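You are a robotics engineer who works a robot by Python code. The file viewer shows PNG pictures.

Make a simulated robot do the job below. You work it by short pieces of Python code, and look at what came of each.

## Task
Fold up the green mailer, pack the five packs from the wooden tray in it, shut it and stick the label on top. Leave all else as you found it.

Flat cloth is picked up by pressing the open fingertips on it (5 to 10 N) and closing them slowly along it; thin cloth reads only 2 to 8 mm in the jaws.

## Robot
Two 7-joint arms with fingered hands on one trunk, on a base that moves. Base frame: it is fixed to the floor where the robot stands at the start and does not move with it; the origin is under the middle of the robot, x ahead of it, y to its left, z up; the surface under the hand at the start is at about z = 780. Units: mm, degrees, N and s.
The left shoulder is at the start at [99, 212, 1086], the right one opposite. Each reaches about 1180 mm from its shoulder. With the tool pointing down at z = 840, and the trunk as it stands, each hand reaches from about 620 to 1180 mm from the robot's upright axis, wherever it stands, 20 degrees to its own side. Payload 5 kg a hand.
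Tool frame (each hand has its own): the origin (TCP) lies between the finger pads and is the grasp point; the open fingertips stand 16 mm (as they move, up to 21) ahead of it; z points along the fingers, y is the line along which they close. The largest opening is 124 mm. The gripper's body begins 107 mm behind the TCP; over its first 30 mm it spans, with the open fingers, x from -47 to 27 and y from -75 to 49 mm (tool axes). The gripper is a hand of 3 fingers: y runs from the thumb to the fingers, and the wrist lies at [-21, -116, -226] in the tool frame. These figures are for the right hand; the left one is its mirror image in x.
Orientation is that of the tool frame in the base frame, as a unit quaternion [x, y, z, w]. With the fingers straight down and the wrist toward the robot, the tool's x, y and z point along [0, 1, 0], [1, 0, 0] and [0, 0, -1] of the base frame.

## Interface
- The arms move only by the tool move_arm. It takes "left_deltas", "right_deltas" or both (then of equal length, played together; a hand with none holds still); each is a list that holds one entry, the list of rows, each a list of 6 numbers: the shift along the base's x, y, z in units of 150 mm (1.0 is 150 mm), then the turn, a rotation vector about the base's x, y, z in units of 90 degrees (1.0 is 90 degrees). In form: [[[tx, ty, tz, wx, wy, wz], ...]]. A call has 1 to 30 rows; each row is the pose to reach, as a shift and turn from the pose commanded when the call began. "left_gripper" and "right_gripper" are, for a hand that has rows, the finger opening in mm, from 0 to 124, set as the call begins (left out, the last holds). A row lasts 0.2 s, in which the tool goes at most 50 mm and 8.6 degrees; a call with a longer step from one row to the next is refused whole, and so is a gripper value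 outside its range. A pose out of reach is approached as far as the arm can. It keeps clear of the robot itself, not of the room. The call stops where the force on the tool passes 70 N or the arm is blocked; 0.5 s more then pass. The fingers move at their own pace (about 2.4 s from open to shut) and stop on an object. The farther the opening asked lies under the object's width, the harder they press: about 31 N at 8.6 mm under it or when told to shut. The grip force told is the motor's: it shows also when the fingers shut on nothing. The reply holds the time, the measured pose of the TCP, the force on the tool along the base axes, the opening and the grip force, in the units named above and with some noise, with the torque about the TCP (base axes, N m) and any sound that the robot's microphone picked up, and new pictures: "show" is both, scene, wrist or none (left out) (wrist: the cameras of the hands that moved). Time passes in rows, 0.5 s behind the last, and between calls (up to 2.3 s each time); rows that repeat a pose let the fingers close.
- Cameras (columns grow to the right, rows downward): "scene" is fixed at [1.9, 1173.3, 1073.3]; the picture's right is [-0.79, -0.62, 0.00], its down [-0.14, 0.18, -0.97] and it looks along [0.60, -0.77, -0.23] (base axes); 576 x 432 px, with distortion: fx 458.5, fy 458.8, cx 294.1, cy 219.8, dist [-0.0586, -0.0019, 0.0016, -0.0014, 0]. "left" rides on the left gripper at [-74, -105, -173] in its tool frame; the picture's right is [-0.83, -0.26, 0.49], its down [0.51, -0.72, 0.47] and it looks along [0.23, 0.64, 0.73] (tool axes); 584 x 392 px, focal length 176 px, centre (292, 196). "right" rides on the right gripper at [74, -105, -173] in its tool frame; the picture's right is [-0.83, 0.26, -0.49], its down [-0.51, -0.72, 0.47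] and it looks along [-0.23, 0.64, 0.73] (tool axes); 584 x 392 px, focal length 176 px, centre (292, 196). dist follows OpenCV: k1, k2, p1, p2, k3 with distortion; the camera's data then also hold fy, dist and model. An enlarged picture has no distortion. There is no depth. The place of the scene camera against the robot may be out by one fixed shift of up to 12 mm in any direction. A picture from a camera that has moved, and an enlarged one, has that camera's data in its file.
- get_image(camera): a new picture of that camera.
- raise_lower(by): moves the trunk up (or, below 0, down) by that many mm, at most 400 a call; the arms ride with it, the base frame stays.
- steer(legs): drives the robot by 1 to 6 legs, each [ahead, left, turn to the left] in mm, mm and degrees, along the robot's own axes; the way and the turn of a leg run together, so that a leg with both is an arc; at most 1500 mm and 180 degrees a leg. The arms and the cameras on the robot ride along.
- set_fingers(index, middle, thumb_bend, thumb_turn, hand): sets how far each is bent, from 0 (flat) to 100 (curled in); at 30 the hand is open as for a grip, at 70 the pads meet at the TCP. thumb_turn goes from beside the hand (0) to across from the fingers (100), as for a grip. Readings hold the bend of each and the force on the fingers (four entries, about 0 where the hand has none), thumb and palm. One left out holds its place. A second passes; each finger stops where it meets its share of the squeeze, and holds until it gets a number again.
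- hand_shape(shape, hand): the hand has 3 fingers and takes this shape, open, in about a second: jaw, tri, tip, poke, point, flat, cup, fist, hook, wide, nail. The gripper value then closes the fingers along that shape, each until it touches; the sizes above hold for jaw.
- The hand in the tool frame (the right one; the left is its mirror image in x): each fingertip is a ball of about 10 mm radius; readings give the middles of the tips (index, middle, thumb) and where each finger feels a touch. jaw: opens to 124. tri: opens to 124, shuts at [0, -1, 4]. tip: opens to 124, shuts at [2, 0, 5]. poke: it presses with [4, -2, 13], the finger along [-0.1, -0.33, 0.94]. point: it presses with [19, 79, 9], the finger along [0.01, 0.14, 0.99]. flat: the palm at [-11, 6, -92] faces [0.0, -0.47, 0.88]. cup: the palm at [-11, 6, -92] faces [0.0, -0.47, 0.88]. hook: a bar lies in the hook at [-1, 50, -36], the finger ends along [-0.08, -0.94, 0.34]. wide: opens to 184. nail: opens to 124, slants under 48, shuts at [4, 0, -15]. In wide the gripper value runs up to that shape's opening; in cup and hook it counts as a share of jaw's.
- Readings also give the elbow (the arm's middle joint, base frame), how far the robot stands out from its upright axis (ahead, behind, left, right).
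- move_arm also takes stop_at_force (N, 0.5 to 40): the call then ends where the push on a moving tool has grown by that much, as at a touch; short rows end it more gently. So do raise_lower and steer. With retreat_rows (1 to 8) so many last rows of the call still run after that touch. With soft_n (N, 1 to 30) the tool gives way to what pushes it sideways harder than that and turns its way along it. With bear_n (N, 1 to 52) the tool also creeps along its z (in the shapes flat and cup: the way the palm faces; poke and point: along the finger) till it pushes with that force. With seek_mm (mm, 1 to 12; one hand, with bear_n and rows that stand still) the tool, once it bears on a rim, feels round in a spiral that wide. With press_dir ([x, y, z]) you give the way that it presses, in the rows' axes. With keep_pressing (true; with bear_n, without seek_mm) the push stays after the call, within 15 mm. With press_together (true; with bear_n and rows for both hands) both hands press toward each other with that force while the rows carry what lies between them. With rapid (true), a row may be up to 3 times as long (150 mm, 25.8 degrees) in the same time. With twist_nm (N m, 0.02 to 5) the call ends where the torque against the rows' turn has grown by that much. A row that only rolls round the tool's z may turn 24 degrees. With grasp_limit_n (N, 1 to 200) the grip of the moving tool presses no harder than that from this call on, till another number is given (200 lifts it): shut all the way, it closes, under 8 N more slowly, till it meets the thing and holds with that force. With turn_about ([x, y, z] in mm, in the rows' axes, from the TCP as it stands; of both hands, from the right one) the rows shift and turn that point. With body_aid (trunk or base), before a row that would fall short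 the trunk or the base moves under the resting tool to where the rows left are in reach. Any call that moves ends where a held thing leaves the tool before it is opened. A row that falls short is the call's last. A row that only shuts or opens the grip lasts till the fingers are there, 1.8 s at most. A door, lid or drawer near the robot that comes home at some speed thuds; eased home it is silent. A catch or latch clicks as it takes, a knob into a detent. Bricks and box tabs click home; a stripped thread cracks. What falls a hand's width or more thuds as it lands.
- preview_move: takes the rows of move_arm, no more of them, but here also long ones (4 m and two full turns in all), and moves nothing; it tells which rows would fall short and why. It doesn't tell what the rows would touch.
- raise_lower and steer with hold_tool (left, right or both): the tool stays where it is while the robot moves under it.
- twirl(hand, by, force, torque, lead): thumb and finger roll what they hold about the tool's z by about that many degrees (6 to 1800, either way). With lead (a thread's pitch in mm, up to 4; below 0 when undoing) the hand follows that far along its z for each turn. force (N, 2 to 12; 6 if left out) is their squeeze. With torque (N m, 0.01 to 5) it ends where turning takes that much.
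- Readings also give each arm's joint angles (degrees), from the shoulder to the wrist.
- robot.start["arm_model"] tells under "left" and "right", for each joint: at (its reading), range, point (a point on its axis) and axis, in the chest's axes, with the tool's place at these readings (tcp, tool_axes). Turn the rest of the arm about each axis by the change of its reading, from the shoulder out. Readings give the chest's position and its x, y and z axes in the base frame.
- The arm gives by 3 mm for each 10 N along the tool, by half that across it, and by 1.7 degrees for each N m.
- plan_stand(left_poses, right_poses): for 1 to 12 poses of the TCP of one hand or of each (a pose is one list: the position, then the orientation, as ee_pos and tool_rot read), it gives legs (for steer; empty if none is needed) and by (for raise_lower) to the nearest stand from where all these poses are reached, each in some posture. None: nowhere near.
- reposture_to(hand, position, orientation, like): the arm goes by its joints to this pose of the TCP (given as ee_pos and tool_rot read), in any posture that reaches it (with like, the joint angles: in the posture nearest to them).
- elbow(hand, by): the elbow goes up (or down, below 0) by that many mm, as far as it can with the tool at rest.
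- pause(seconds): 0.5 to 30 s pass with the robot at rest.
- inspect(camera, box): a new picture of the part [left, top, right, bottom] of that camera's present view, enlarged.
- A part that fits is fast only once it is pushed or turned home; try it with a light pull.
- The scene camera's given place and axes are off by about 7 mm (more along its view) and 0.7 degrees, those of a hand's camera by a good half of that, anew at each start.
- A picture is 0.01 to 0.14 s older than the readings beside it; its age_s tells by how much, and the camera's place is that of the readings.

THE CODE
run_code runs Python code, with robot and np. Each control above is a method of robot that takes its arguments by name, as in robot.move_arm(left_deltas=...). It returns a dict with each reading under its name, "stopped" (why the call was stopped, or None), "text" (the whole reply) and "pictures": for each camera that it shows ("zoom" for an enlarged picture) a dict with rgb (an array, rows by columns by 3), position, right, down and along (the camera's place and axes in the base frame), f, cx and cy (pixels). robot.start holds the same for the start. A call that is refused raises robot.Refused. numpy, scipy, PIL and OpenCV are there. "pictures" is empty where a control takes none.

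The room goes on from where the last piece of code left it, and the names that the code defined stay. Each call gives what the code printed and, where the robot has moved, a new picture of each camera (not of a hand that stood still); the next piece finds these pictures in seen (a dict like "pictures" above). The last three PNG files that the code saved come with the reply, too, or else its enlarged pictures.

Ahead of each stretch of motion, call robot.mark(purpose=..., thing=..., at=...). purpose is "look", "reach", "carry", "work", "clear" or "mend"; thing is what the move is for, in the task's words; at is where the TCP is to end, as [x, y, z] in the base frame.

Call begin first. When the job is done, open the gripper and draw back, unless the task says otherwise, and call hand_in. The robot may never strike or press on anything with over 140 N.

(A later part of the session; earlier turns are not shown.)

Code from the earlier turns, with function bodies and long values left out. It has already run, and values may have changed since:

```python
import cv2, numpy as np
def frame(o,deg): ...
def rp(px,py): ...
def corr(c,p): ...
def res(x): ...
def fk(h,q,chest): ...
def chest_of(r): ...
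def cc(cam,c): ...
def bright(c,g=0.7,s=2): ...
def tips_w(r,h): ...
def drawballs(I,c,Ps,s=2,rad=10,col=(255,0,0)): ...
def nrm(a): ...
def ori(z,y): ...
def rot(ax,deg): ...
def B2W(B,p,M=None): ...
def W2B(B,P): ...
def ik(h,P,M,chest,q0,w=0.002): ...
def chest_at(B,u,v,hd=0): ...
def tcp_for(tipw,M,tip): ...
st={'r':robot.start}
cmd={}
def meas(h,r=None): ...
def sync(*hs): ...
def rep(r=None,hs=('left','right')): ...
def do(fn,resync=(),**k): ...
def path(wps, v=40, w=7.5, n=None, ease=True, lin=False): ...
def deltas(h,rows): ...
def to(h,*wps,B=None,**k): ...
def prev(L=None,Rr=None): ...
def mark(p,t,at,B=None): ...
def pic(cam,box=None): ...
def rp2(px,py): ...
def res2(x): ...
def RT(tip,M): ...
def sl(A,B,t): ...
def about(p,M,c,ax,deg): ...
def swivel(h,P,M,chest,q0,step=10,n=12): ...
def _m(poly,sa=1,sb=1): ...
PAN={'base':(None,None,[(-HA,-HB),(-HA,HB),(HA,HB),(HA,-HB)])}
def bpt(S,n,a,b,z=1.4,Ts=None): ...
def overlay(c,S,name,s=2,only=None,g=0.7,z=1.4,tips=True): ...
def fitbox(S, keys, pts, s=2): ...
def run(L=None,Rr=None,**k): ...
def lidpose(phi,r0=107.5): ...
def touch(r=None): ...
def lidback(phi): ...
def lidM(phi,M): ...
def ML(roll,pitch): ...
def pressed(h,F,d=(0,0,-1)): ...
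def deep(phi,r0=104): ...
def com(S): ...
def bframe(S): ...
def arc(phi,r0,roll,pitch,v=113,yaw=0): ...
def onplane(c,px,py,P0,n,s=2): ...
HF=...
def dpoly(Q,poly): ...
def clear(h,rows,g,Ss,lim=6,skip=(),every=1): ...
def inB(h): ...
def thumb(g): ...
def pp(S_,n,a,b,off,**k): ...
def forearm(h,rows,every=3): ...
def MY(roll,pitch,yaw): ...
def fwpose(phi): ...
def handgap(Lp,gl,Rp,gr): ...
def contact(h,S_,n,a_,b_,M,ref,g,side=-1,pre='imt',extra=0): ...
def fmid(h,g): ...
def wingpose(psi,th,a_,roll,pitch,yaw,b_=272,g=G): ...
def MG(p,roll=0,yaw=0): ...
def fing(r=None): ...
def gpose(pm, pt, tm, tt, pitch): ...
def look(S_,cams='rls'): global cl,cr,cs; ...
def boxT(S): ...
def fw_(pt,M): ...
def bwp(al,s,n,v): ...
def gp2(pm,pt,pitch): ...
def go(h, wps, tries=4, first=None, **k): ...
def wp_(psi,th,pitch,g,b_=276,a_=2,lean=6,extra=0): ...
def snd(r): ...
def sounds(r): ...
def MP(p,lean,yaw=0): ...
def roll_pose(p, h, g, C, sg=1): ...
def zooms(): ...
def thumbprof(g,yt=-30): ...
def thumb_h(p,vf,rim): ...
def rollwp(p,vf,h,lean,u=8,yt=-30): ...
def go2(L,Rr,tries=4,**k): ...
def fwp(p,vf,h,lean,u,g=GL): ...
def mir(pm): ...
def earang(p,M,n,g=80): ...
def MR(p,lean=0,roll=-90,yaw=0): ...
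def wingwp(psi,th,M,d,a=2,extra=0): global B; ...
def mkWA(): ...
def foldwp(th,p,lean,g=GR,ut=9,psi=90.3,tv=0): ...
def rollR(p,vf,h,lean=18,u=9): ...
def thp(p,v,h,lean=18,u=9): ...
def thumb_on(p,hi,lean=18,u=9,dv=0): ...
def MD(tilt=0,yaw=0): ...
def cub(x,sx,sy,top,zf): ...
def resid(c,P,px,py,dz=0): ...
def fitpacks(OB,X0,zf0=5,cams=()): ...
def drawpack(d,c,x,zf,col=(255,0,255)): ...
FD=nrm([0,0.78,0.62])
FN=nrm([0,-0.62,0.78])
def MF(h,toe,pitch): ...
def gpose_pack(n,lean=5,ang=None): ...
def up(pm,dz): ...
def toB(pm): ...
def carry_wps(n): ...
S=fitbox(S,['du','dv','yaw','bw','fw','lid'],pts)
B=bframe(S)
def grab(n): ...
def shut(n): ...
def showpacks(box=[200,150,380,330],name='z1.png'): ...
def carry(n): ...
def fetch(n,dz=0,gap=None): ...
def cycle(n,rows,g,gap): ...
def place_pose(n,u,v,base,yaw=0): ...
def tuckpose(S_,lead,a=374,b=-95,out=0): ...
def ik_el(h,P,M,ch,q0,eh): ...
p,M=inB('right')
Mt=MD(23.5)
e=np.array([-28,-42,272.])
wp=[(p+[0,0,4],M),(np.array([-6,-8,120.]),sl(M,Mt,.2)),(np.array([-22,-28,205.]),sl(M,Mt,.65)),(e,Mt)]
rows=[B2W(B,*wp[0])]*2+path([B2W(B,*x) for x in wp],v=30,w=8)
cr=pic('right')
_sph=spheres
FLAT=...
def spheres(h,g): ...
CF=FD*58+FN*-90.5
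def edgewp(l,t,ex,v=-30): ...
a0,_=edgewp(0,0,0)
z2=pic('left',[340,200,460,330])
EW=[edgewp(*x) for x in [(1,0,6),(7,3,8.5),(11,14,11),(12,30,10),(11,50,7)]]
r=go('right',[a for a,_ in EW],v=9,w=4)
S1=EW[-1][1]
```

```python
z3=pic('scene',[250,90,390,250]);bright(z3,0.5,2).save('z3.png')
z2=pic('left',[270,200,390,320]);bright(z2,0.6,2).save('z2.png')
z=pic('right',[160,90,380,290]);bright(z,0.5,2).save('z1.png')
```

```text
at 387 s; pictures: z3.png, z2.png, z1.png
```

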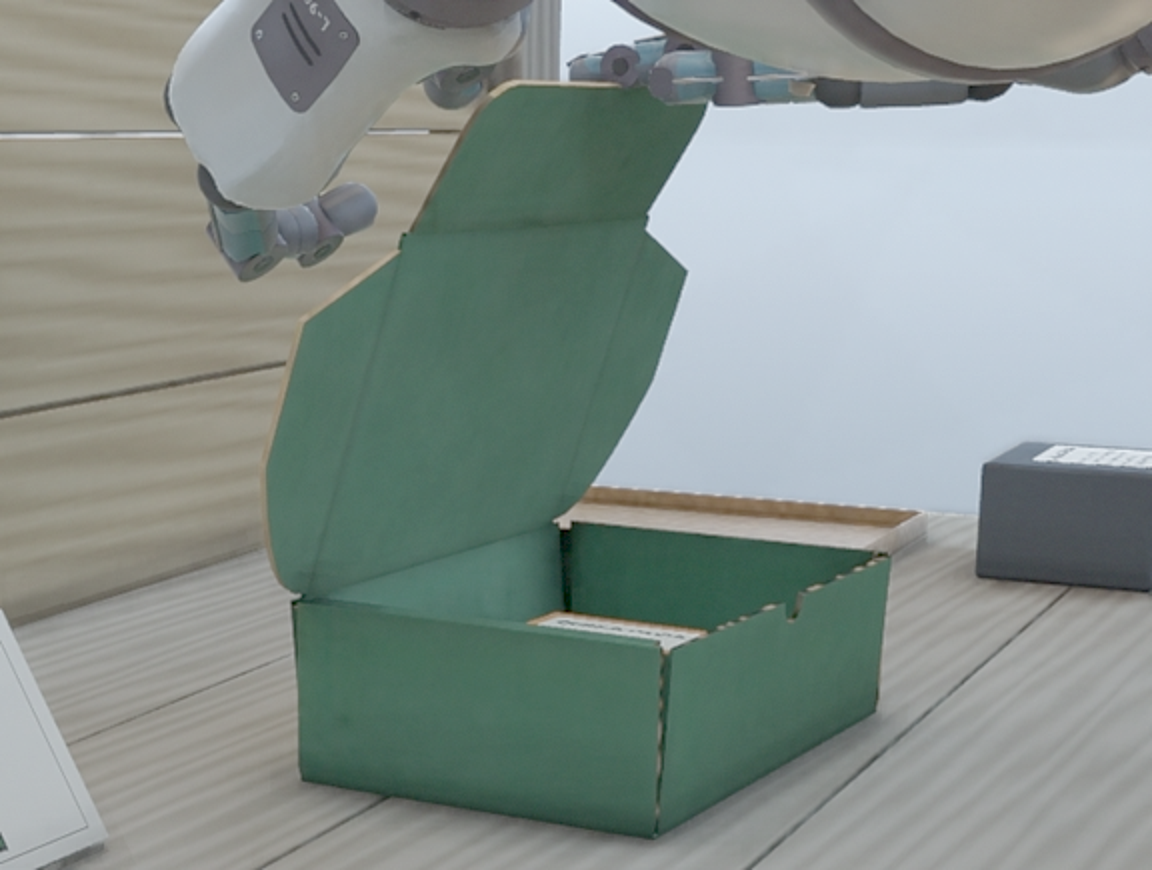

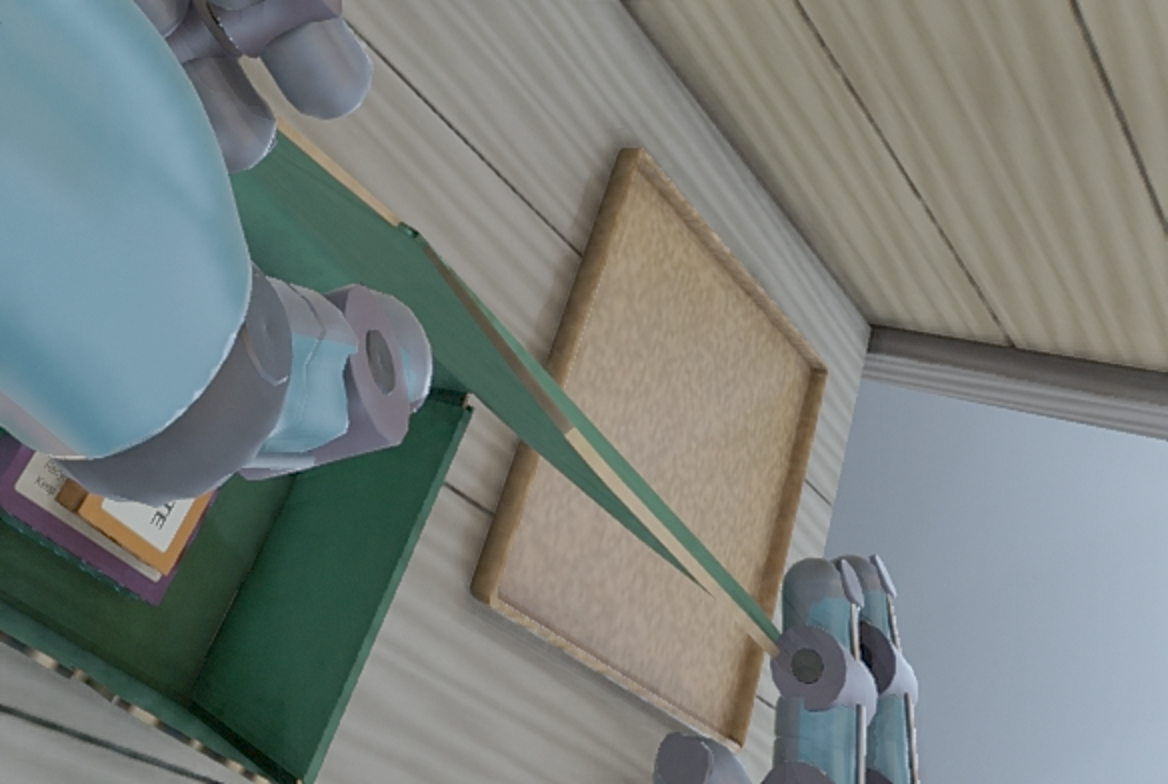

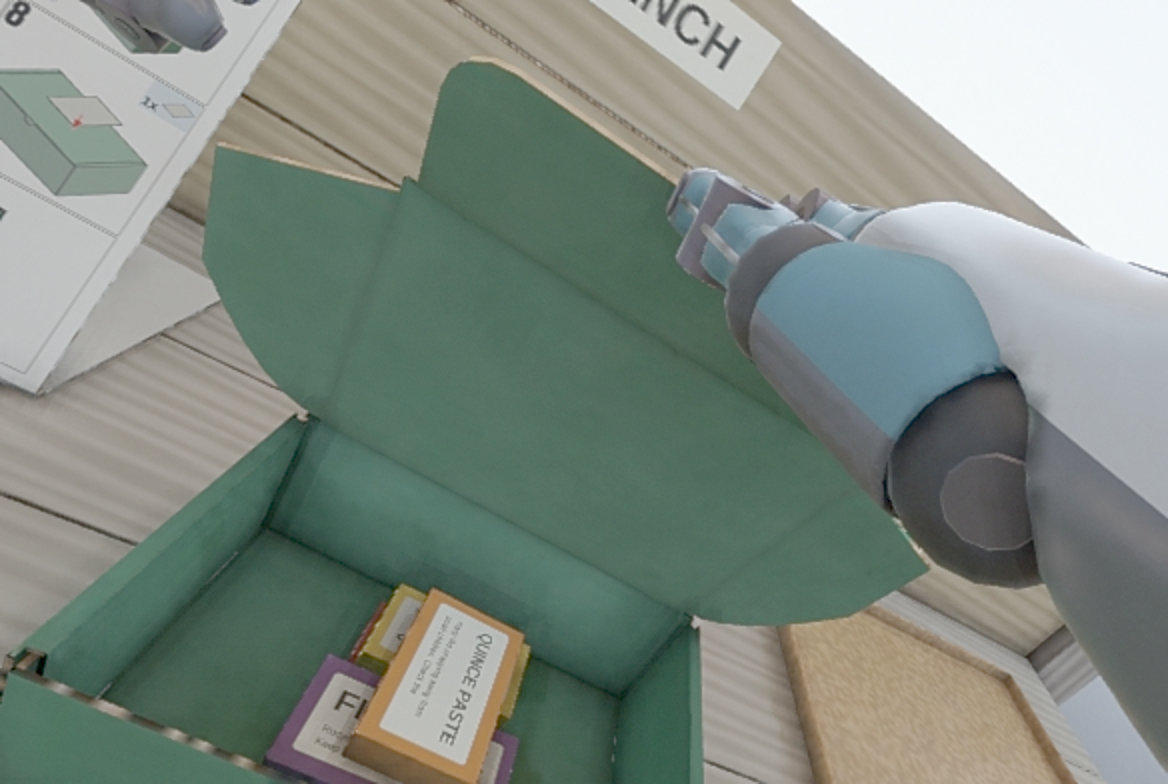

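```python
print(S)
print(PAN.keys())
for k in ['lid','tuck','dL','dR','fw','bw']: print(k,PAN[k])
print(FD,FN,CF)
rep(st['r'])
look(S,'rls')
```

```text
{'du': np.float64(174.71332250082767), 'dv': np.float64(22.585998245424918), 'yaw': np.float64(-4.463755494984812), 'tilt': 0, 'bw': np.float64(85.86508144365746), 'fw': np.float64(87.3005681778779), 'beL': 90, 'beR': 90, 'lid': np.float64(-1.0093975568655373), 'oL': 90, 'feL': 90, 'feR': 90, 'sL': 90, 'iL': 90, 'ry': 0, 'rx': 0, 'oR': 90, 'sR': 90, 'iR': 90}
dict_keys(['base', 'bw', 'beL', 'beR', 'fw', 'feL', 'feR', 'lid', 'tuck', 'dL', 'oL', 'sL', 'iL', 'dR', 'oR', 'sR', 'iR'])
lid ('bw', ((162, 0), (0, -1)), [(162, -117.4), (327, -117.4), (327, 117.4), (162, 117.4)])
tuck ('lid', ((327, 0), (0, -1)), [(327, -112.5), (380, -112.5), (393.7, -106.7), (399.5, -93), (399.5, 93), (393.7, 106.7), (380, 112.5), (327, 112.5)])
dL ('lid', ((0, 116.5), (1, 0)), [(164, 116.5), (166, 130), (172, 142), (185, 156), (205, 170), (233.2, 185.6), (295.3, 185.6), (320, 116.5)])
dR ('lid', ((0, -116.5), (-1, 0)), [(164, -116.5), (166, -130), (172, -142), (185, -156), (205, -170), (233.2, -185.6), (295.3, -185.6), (320, -116.5)])
fw ('base', ((-83.7, 0), (0, 1)), [(-83.7, -125.5), (-162, -125.5), (-162, 125.5), (-83.7, 125.5)])
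bw ('base', ((83.7, 0), (0, -1)), [(83.7, -125.5), (162, -125.5), (162, 125.5), (83.7, 125.5)])
[0.   0.78 0.62] [ 0.   -0.62  0.78] [  0.   101.72 -34.76]
t 386.7 stopped None []
  left tcp [  8.08 187.69 279.4 ] err [-1.8  -0.11  1.36] 0.4 F [-0.54 -0.22 -0.9 ] gap 37.2 grip 0.1 ff [0.1, 0.1, 0.1, 0.0, 0.1, 0.1]
    tips [[35.1, 191.4, 267.0], [20.0, 191.6, 250.7], [-12.3, 175.7, 296.1]] q [137.8, 69.4, -94.8, 108.0, 107.4, -37.2, 101.5] elb [-528.  587.  338.]
  right tcp [-70.53 -30.06 217.  ] err [-3.62 -0.06 12.1 ] 3.2 F [-6.38  0.61 18.4 ] gap 0.0 grip 0.2 ff [15.7, 3.6, 0.0, 0.0, 0.0, 0.1]
    tips [[23.5, -14.1, 301.3], [36.0, -46.1, 298.5], [-35.2, 18.6, 300.6]] q [131.0, 34.2, -85.7, 130.2, 33.9, -100.5, 92.8] elb [-225. -496.  338.]
at 387 s; pictures: r.png, l.png, s.png
```

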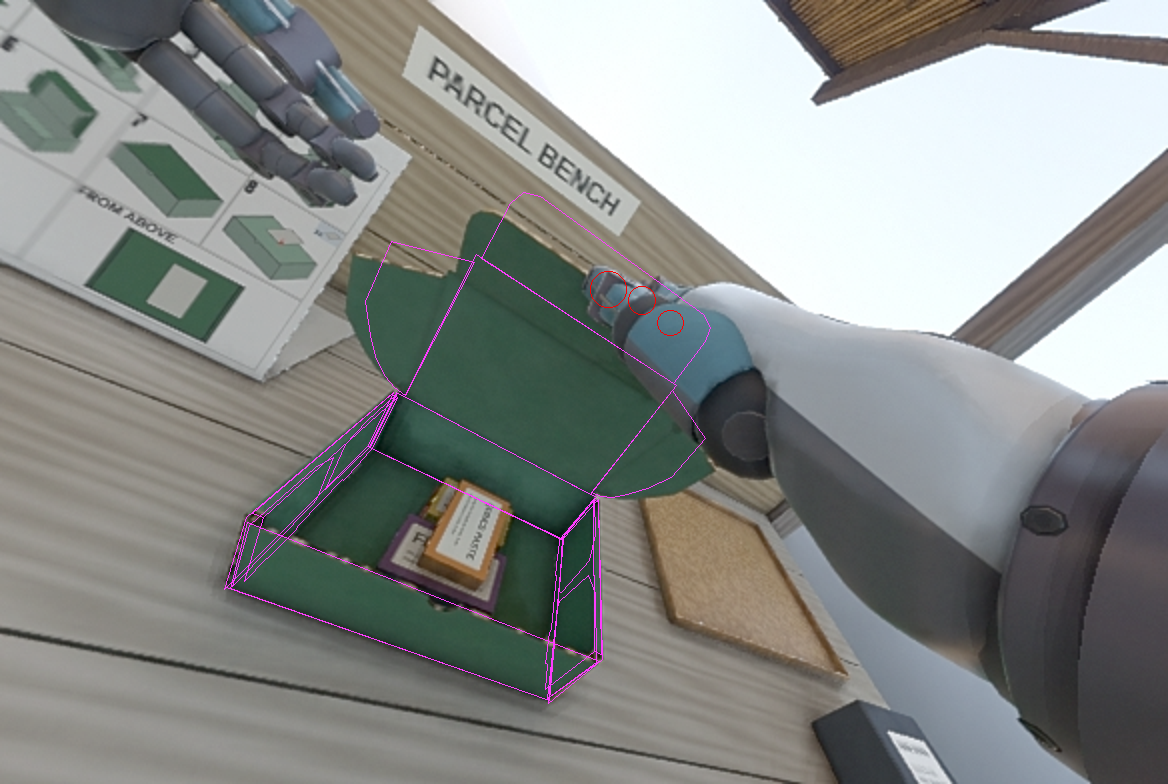

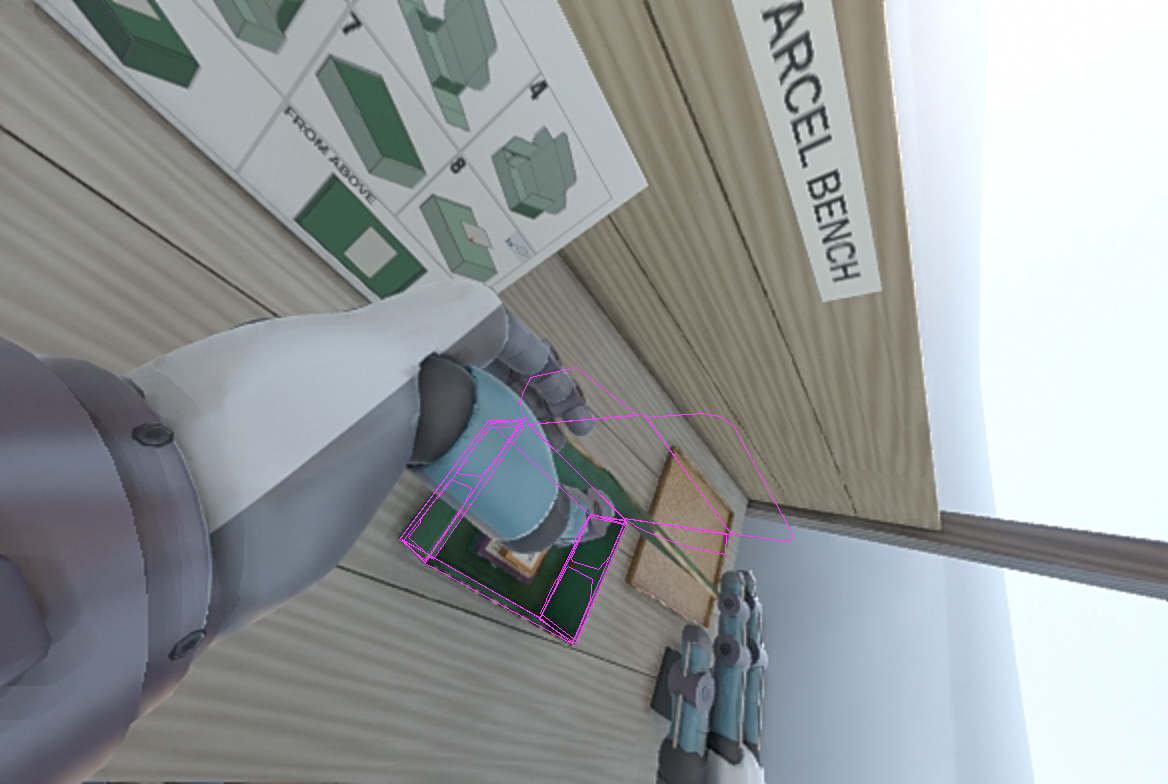

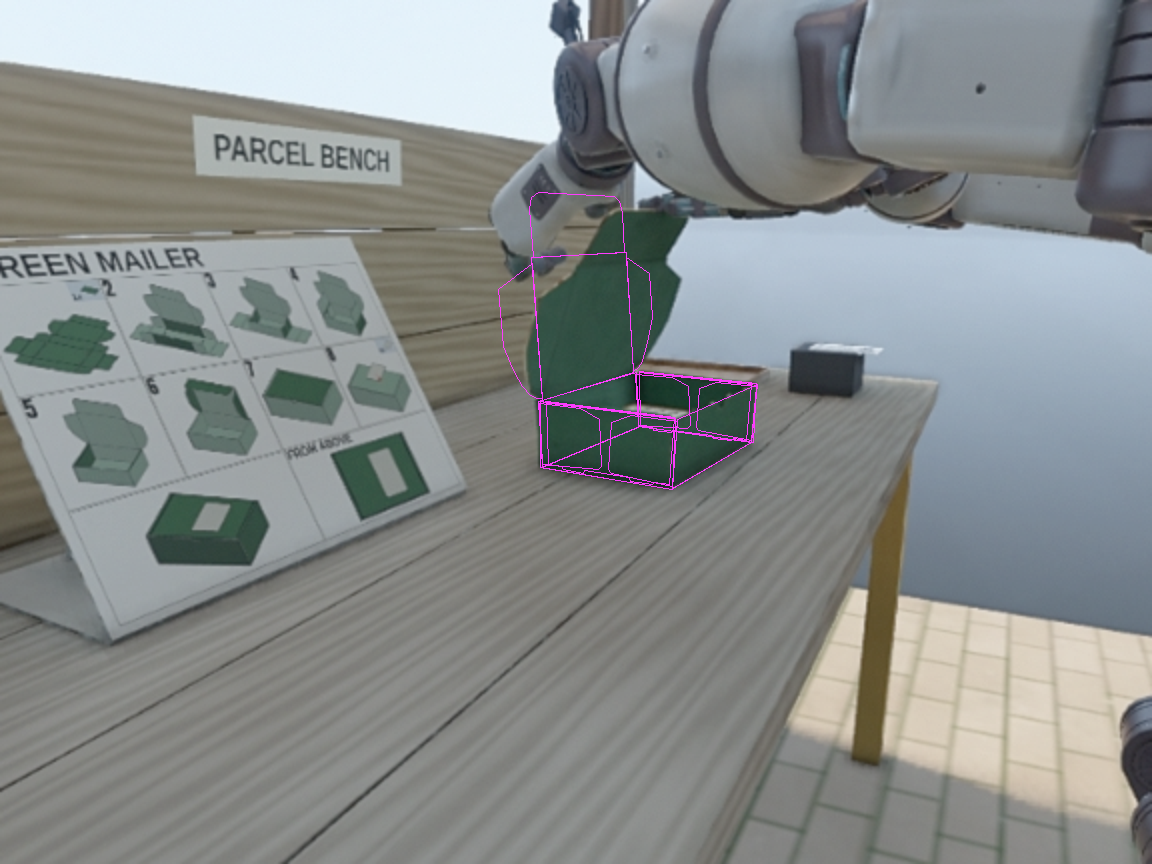

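```python
import inspect as _i
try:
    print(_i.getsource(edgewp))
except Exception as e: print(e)
for l,t in [(0,0),(15,10),(15,20),(10,30),(10,50),(10,72)]:
    p,M=edgewp(l,t,0); print(l,t,p.round(1))
S1=dict(S); S1['lid']=19; S1['tuck']=12
z3=pic('scene',[240,80,400,200])
from PIL import Image
look(S1,'rs')
```

```text
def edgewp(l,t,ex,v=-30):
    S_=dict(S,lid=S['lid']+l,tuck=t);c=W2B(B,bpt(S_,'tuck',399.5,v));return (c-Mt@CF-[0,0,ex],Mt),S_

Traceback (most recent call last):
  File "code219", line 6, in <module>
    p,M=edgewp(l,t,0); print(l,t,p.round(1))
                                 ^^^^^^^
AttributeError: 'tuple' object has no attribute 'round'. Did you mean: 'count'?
at 387 s; pictures: none, as the robot has not moved
```

```python
for l,t in [(0,0),(15,10),(15,20),(10,30),(10,50),(10,72)]:
    (p,M),S_=edgewp(l,t,0); print(l,t,p.round(1), W2B(B,bpt(S_,'tuck',399.5,-30)).round(1))
S1=dict(S); S1['lid']=19; S1['tuck']=12
look(S1,'rs')
```

```text
0 0 [ 31.2 -30.  243.6] [110.6 -30.  316. ]
15 10 [-42.9 -30.  237.8] [ 36.5 -30.  310.3]
15 20 [-54.4 -30.  232.5] [ 25.  -30.  304.9]
10 30 [-45.5 -30.  231. ] [ 33.9 -30.  303.4]
10 50 [-63.3 -30.  213.2] [ 16.1 -30.  285.6]
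10 72 [-74.6 -30.  188. ] [  4.8 -30.  260.4]
at 387 s; pictures: r.png, s.png
```

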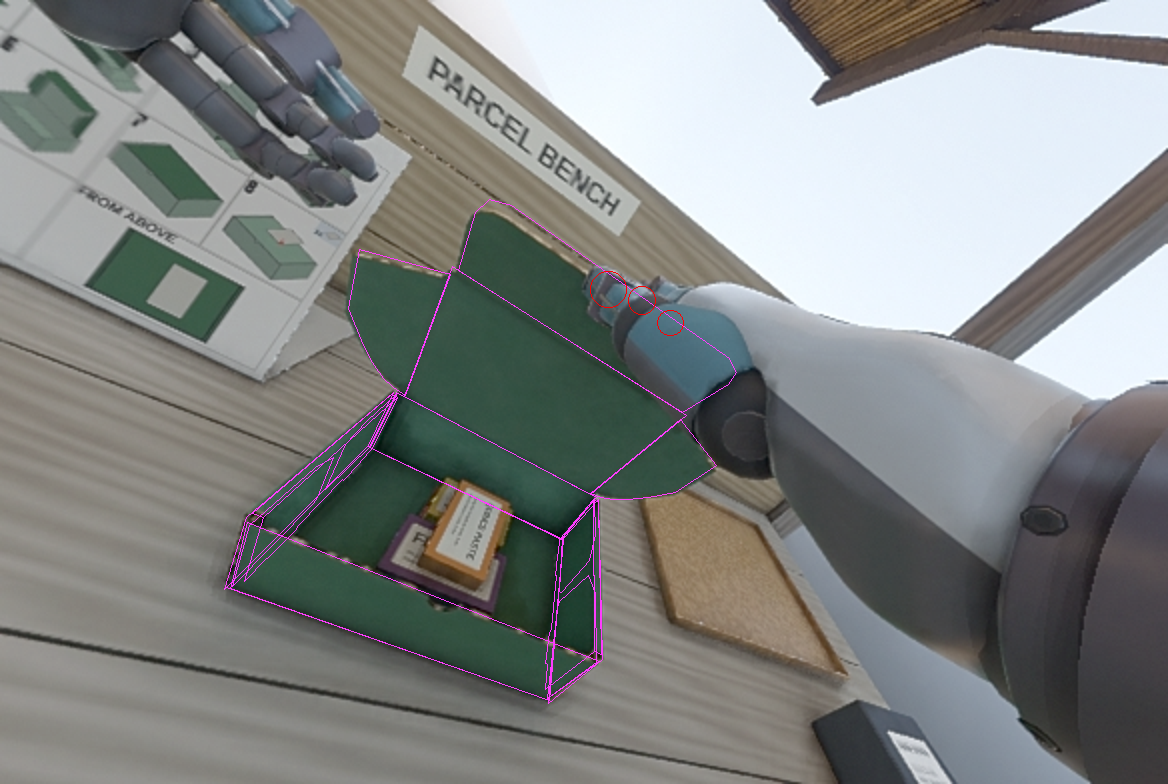

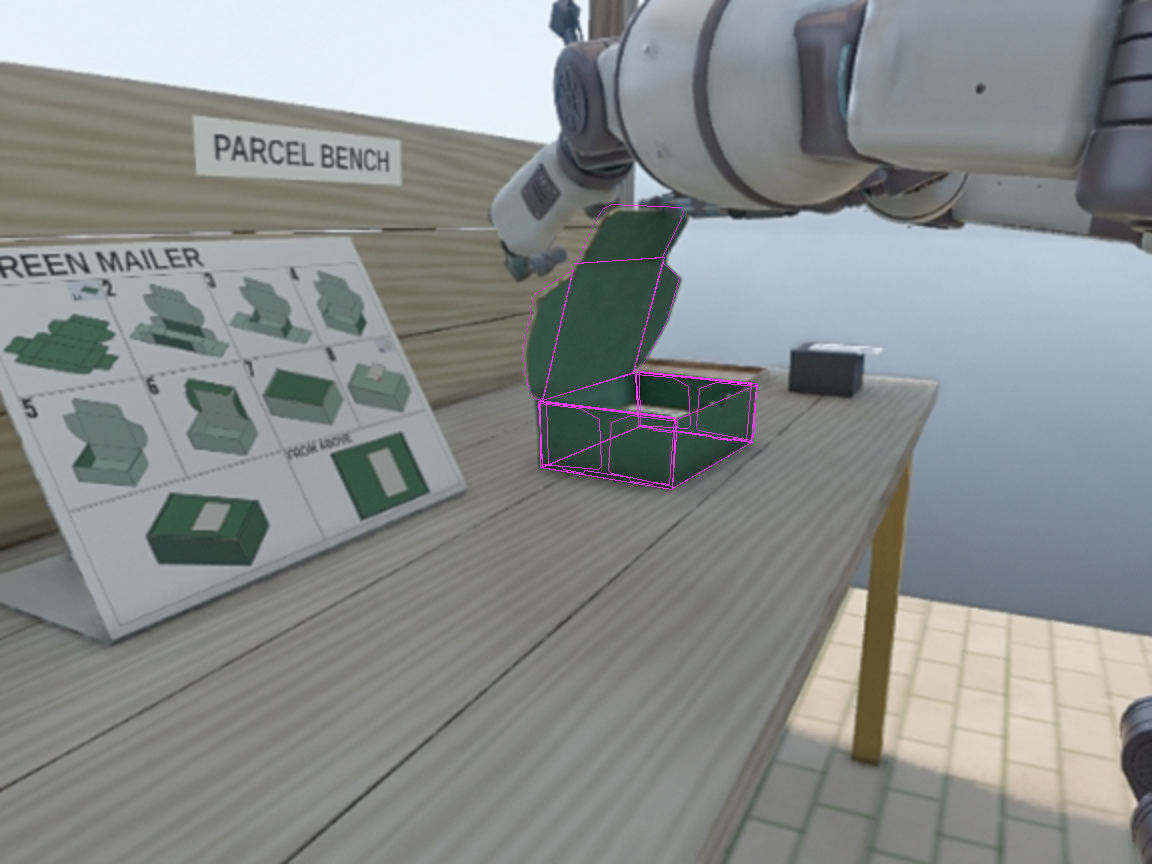

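```python
p0,M0=inB(cmd('right')) if False else (None,None)
tgt=np.array([-62.5,-30,194.])
mark('work','tuck flap of the green mailer',tgt)
r=go('right',[(tgt,Mt)],v=15)
rep(r,('right',)); print(sounds(r))
z3=pic('scene',[240,80,400,200])
S1=dict(S); S1['lid']=9; S1['tuck']=55
look(S1,'rs')
```

```text
t 387.5 stopped None []
  left tcp [ 10.52 188.42 277.4 ] err [ 0.64  0.61 -0.64] 0.2 F [0.54 0.22 0.5 ] gap 37.2 grip 0.0 ff [0.0, 0.1, 0.0, 0.1, 0.0, 0.1]
    tips [[37.5, 192.0, 264.8], [22.3, 192.3, 248.6], [-9.9, 176.6, 294.2]] q [137.9, 69.4, -94.7, 108.0, 107.4, -37.2, 101.6] elb [-528.  587.  338.]
  right tcp [-62.13 -30.08 194.6 ] err [ 0.37 -0.08  0.6 ] 0.9 F [0.88 0.47 1.6 ] gap 118.9 grip 0.1 ff [2.8, 0.0, 0.0, 0.0, 0.0, 0.0]
    tips [[29.4, -15.6, 262.2], [46.1, -45.3, 266.6], [-23.2, 19.1, 276.3]] q [129.6, 34.2, -86.1, 129.0, 34.3, -99.7, 92.4] elb [-225. -491.  329.]
t 387.5 stopped None []
  right tcp [-62.13 -30.08 194.6 ] err [ 0.37 -0.08  0.6 ] 0.9 F [0.88 0.47 1.6 ] gap 118.9 grip 0.1 ff [2.8, 0.0, 0.0, 0.0, 0.0, 0.0]
    tips [[29.4, -15.6, 262.2], [46.1, -45.3, 266.6], [-23.2, 19.1, 276.3]] q [129.6, 34.2, -86.1, 129.0, 34.3, -99.7, 92.4] elb [-225. -491.  329.]
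["right joints allow a turn about the tool's z of: [70.0, -260.0]"]
at 387 s; pictures: scene, right, left, r.png, s.png
```

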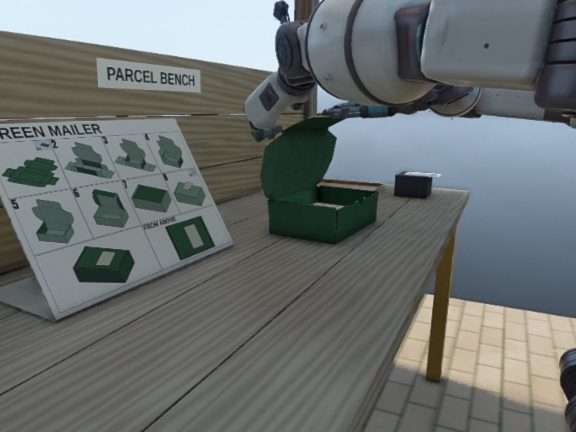

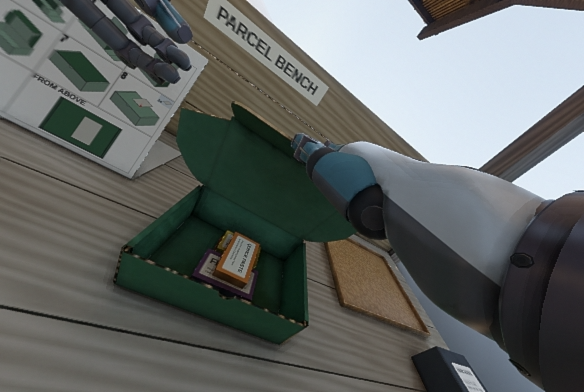

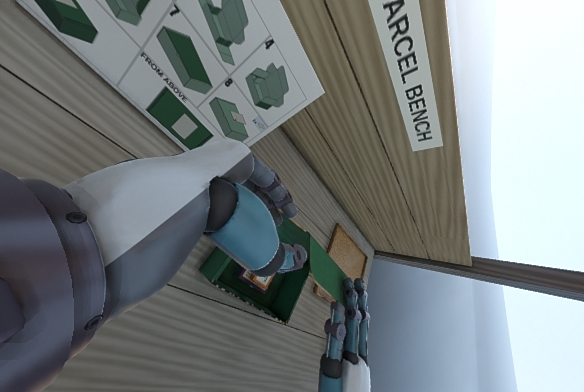

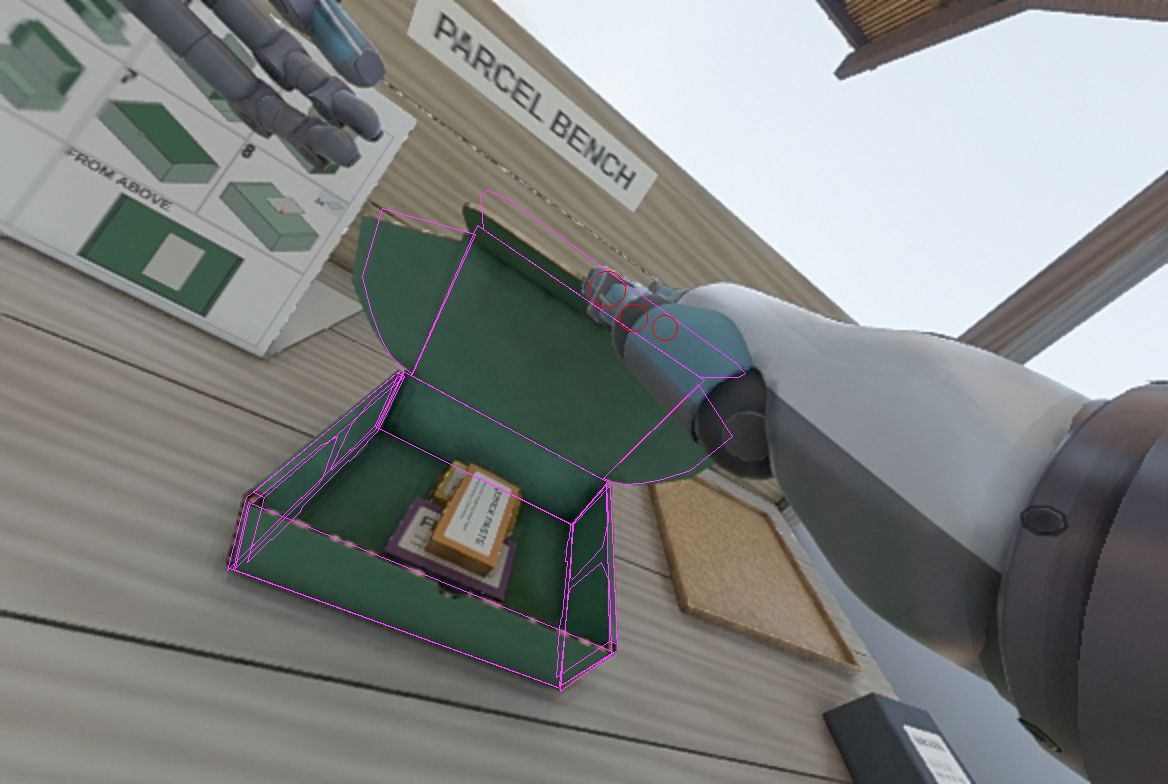

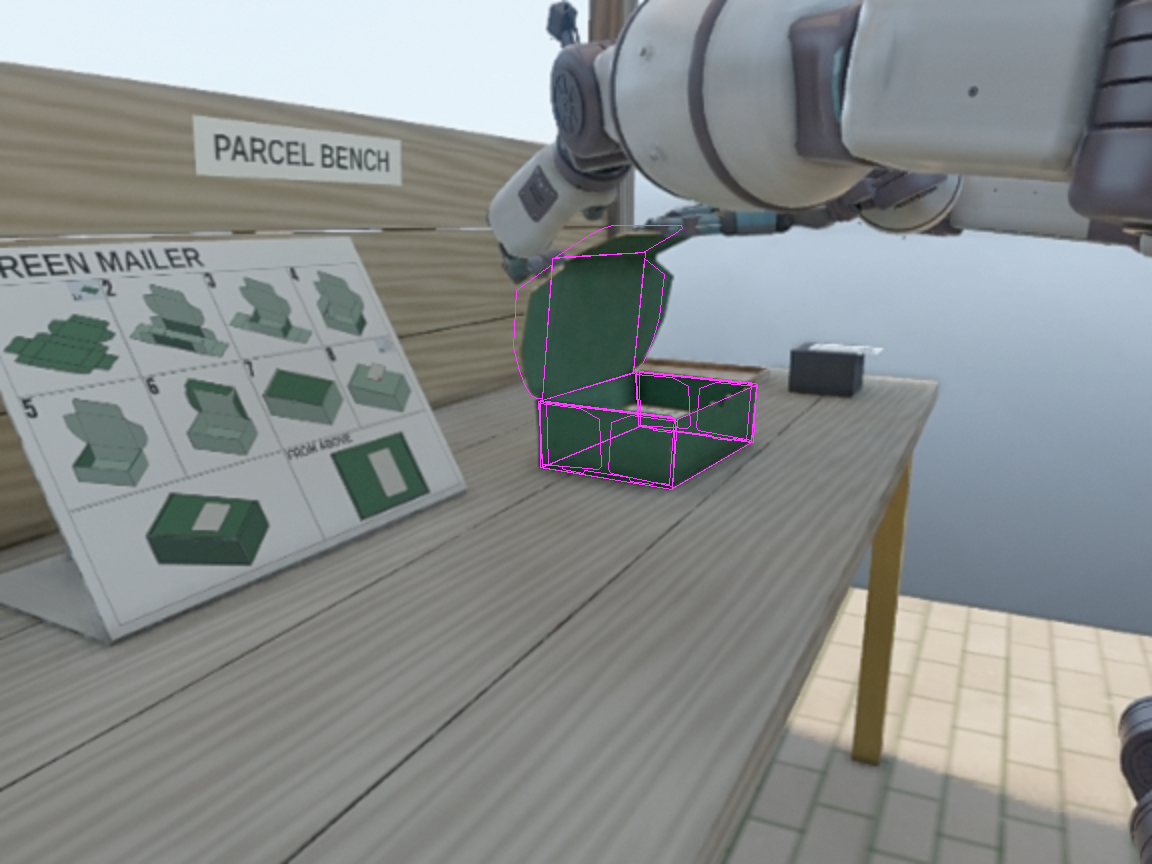

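```python
S1=dict(S); S1['lid']=14; S1['tuck']=60
look(S1,'rls')
print(W2B(B,bpt(S1,'tuck',399.5,-30)).round(1), W2B(B,bpt(S1,'tuck',327,-30)).round(1))
print(st['r']['text'])
print(FLAT)
```

```text
[ -7. -30. 267.] [ 61.1 -30.  242.1]
time_s: 387.5
left_ee_pos: [613.6, 449.0, 1057.9]
left_tool_rot: [0.193, 0.752, -0.503, 0.38]
left_force: [0.5, 0.3, 0.5]
left_wrist_torque: [0.0, 0.0, -0.05]
left_finger_gap: 37.2
left_finger_force: 0.0
left_shape: jaw
left_bend: [58.0, 58.0, 58.0, 100.0]
left_finger forces: [0.0, 0.1, 0.0, 0.1, 0.0, 0.1]
left_fingertips: [[-7.7, 28.5, 5.4], [14.5, 27.3, 4.9], [0.1, -28.8, 3.1]]
left_joint angles: [137.9, 69.4, -94.7, 108.0, 107.4, -37.2, 101.6]
left_elbow: [19.2, 758.1, 1118.9]
right_ee_pos: [576.2, 221.8, 975.1]
right_tool_rot: [0.636, 0.742, 0.161, 0.136]
right_force: [0.8, 0.6, 1.6]
right_wrist_torque: [0.06, -0.2, 0.05]
right_finger_gap: 118.9
right_finger_force: 0.1
right_shape: flat
right_bend: [6.0, 1.0, 70.0, 0.0]
right_finger forces: [2.8, 0.0, 0.0, 0.0, 0.0, 0.0]
right_fingertips: [[15.0, 111.2, -23.9], [-14.6, 128.4, -21.0], [49.6, 68.9, -58.3]]
right_touch: [[15.6, 80.1, -47.8], -, -]
right_joint angles: [129.6, 34.2, -86.1, 129.0, 34.3, -99.7, 92.4]
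right_elbow: [487.9, -259.2, 1109.5]
right joints allow a turn about the tool's z of: [70.0, -260.0]
trunk travel left (down, up): [-271.0, 293.0]
robot x, y, heading: [-117.4, 60.7, 13.7]
stands out: [857.0, 297.0, 729.0, 527.0]
chest position: [-33.1, 79.1, 1094.2]
chest axes: [[0.7828, 0.1871, -0.5935], [-0.2324, 0.9726, 0.0001], [0.5773, 0.1379, 0.8048]]
stops so far: 2
{'iM': ((16, 38, -92), 14), 'iP': ((16, 82, -61), 13), 'iD': ((16, 104, -42), 11), 'iT': ((16, 119, -30.5), 10), 'mM': ((-20, 42, -100), 14), 'mP': ((-18, 88, -60), 13), 'mD': ((-16, 115, -38), 12), 'mT': ((-15.5, 130, -24), 10), 'tB': ((5, -40, -118), 20), 'tM': ((38, 0, -95), 18), 'tI': ((50, 42, -72), 13), 'tT': ((50, 69, -58), 10)}
at 387 s; pictures: r.png, l.png, s.png
```

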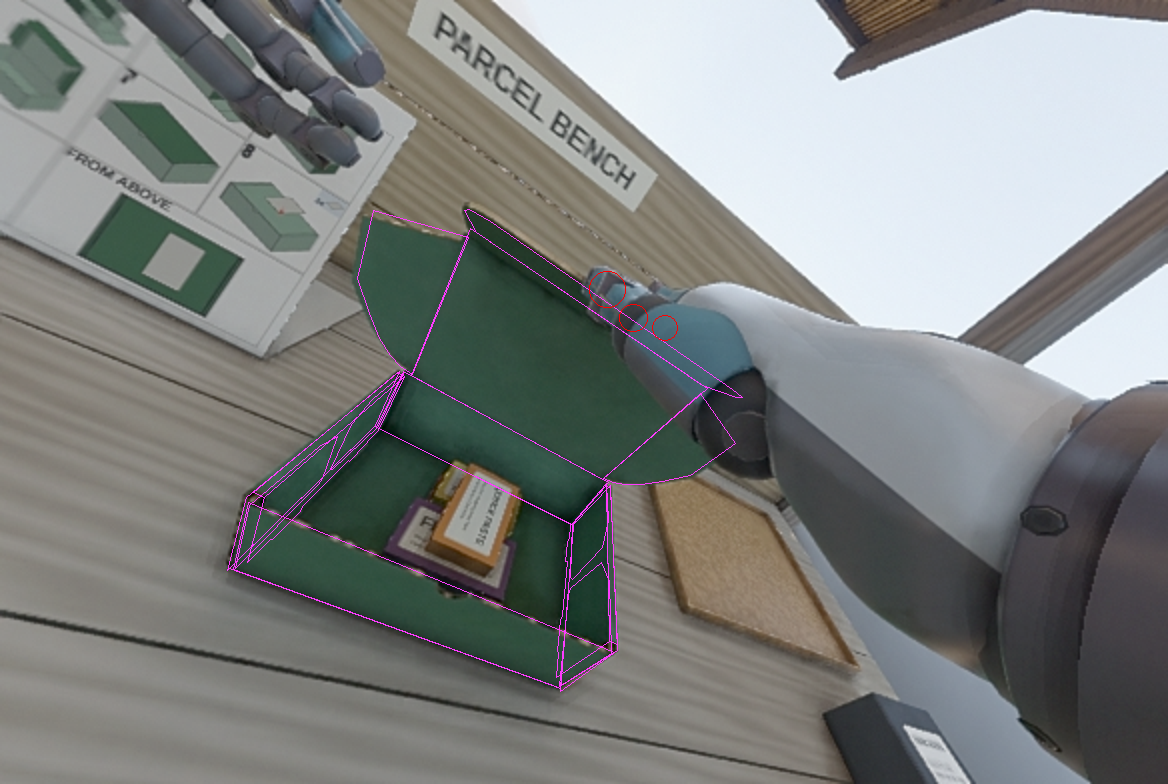

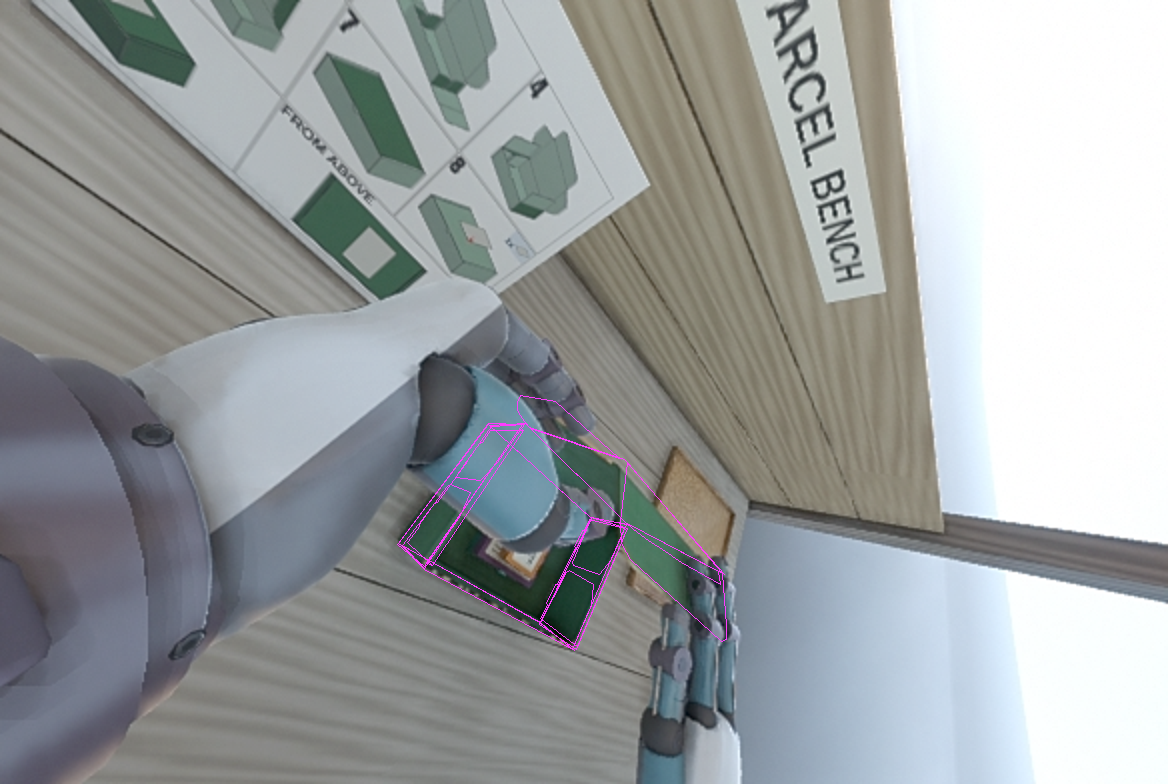

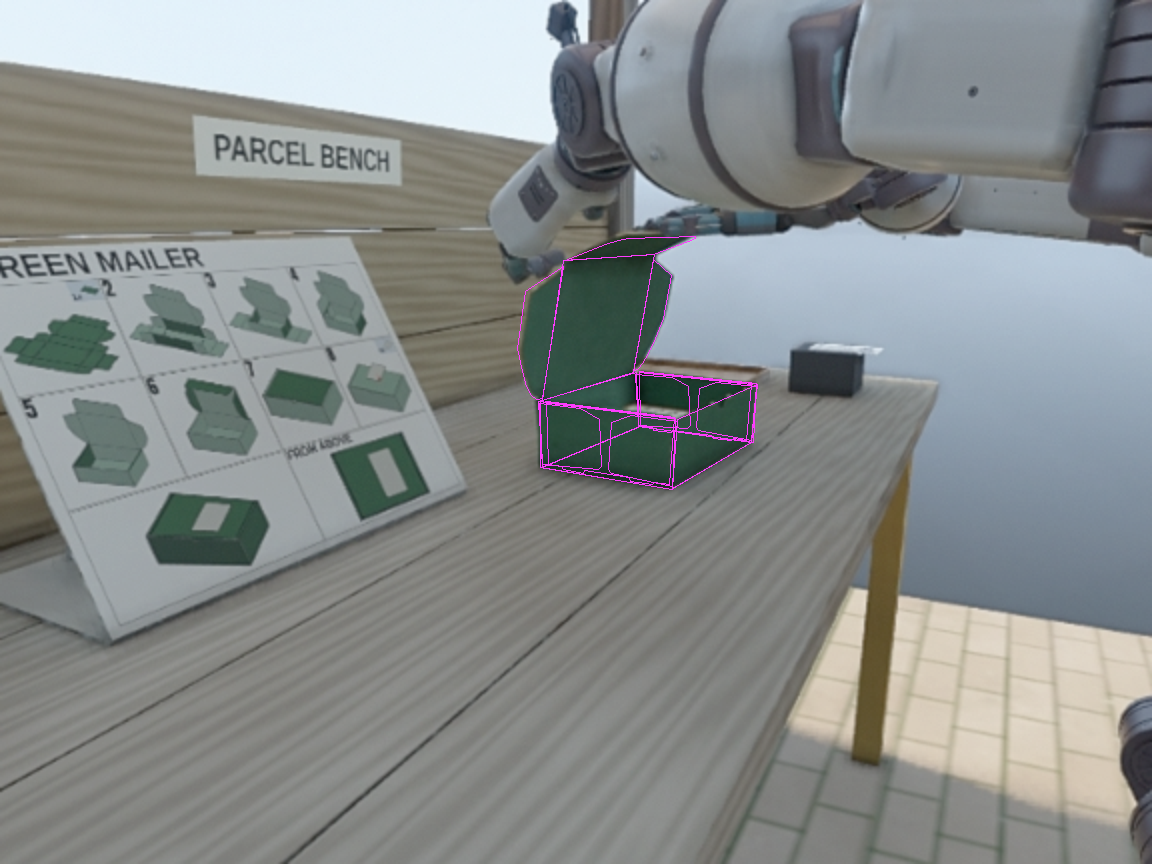

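```python
tgt=np.array([-54.,-30,192.])
mark('work','tuck flap of the green mailer',tgt)
r=go('right',[(tgt,Mt)],v=25,grasp_limit_n=40,quiet=True)
r=do(robot.set_fingers,index=21,hand='right')
rep(r,('right',)); print(sounds(r)); print([l for l in r['text'].split('\n') if 'right_touch' in l or 'right_bend' in l or 'right_fingertips' in l])
S1=dict(S); S1['lid']=16; S1['tuck']=100
look(S1,'rs')
```

```text
Traceback (most recent call last):
  File "code223", line 3, in <module>
    r=go('right',[(tgt,Mt)],v=25,grasp_limit_n=40,quiet=True)
  File "code109", line 8, in go
    r=run(*((rows,None) if h=='left' else (None,rows)),quiet=True,**k)
TypeError: run() got multiple values for keyword argument 'quiet'
at 387 s; pictures: none, as the robot has not moved
```

```python
tgt=np.array([-54.,-30,192.])
mark('work','tuck flap of the green mailer',tgt)
r=go('right',[(tgt,Mt)],v=25,grasp_limit_n=40)
r=do(robot.set_fingers,index=21,hand='right')
rep(r,('right',)); print(sounds(r)); print([l for l in r['text'].split('\n') if 'right_touch' in l or 'right_bend' in l or 'right_fingertips' in l])
S1=dict(S); S1['lid']=16; S1['tuck']=100
look(S1,'rs')
```

```text
t 388.2 stopped None []
  left tcp [  9.22 189.13 278.4 ] err [-0.66  1.33  0.36] 0.3 F [0.85 0.27 1.3 ] gap 37.2 grip 0.0 ff [0.0, 0.1, 0.1, 0.0, 0.1, 0.1]
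    tips [[36.3, 192.8, 266.0], [21.1, 193.0, 249.7], [-11.2, 177.3, 295.2]] q [138.0, 69.4, -94.7, 108.0, 107.4, -37.4, 101.6] elb [-527.  586.  340.]
  right tcp [-55.71 -31.1  194.8 ] err [-1.71 -1.1   2.8 ] 0.3 F [-1.24  0.5   3.8 ] gap 0.1 grip 0.1 ff [2.8, 0.1, 0.1, 0.0, 0.6, 0.0]
    tips [[40.4, -16.3, 266.1], [54.2, -46.6, 268.6], [-14.7, 19.1, 276.2]] q [130.3, 34.3, -86.4, 127.7, 35.5, -98.3, 92.0] elb [-226. -493.  333.]
t 389.3 stopped None []
  right tcp [-56.02 -29.83 194.6 ] err [-2.02  0.17  2.6 ] 0.3 F [-1.01  0.67  4.9 ] gap 53.2 grip 2.1 ff [4.2, 0.0, 0.0, 0.0, 0.0, 0.0]
    tips [[37.8, -17.3, 259.9], [53.6, -45.0, 269.0], [-16.2, 21.1, 276.0]] q [130.3, 34.3, -86.5, 127.7, 35.3, -98.3, 91.9] elb [-224. -494.  333.]
[]
['right_bend: [4.0, 1.0, 70.0, 0.0]', 'right_fingertips: [[12.8, 112.1, -22.0], [-14.9, 130.3, -24.0], [51.1, 69.1, -58.4]]', 'right_touch: [[14.2, 85.7, -32.8], -, -]']
at 389 s; pictures: scene, right, r.png, s.png
```

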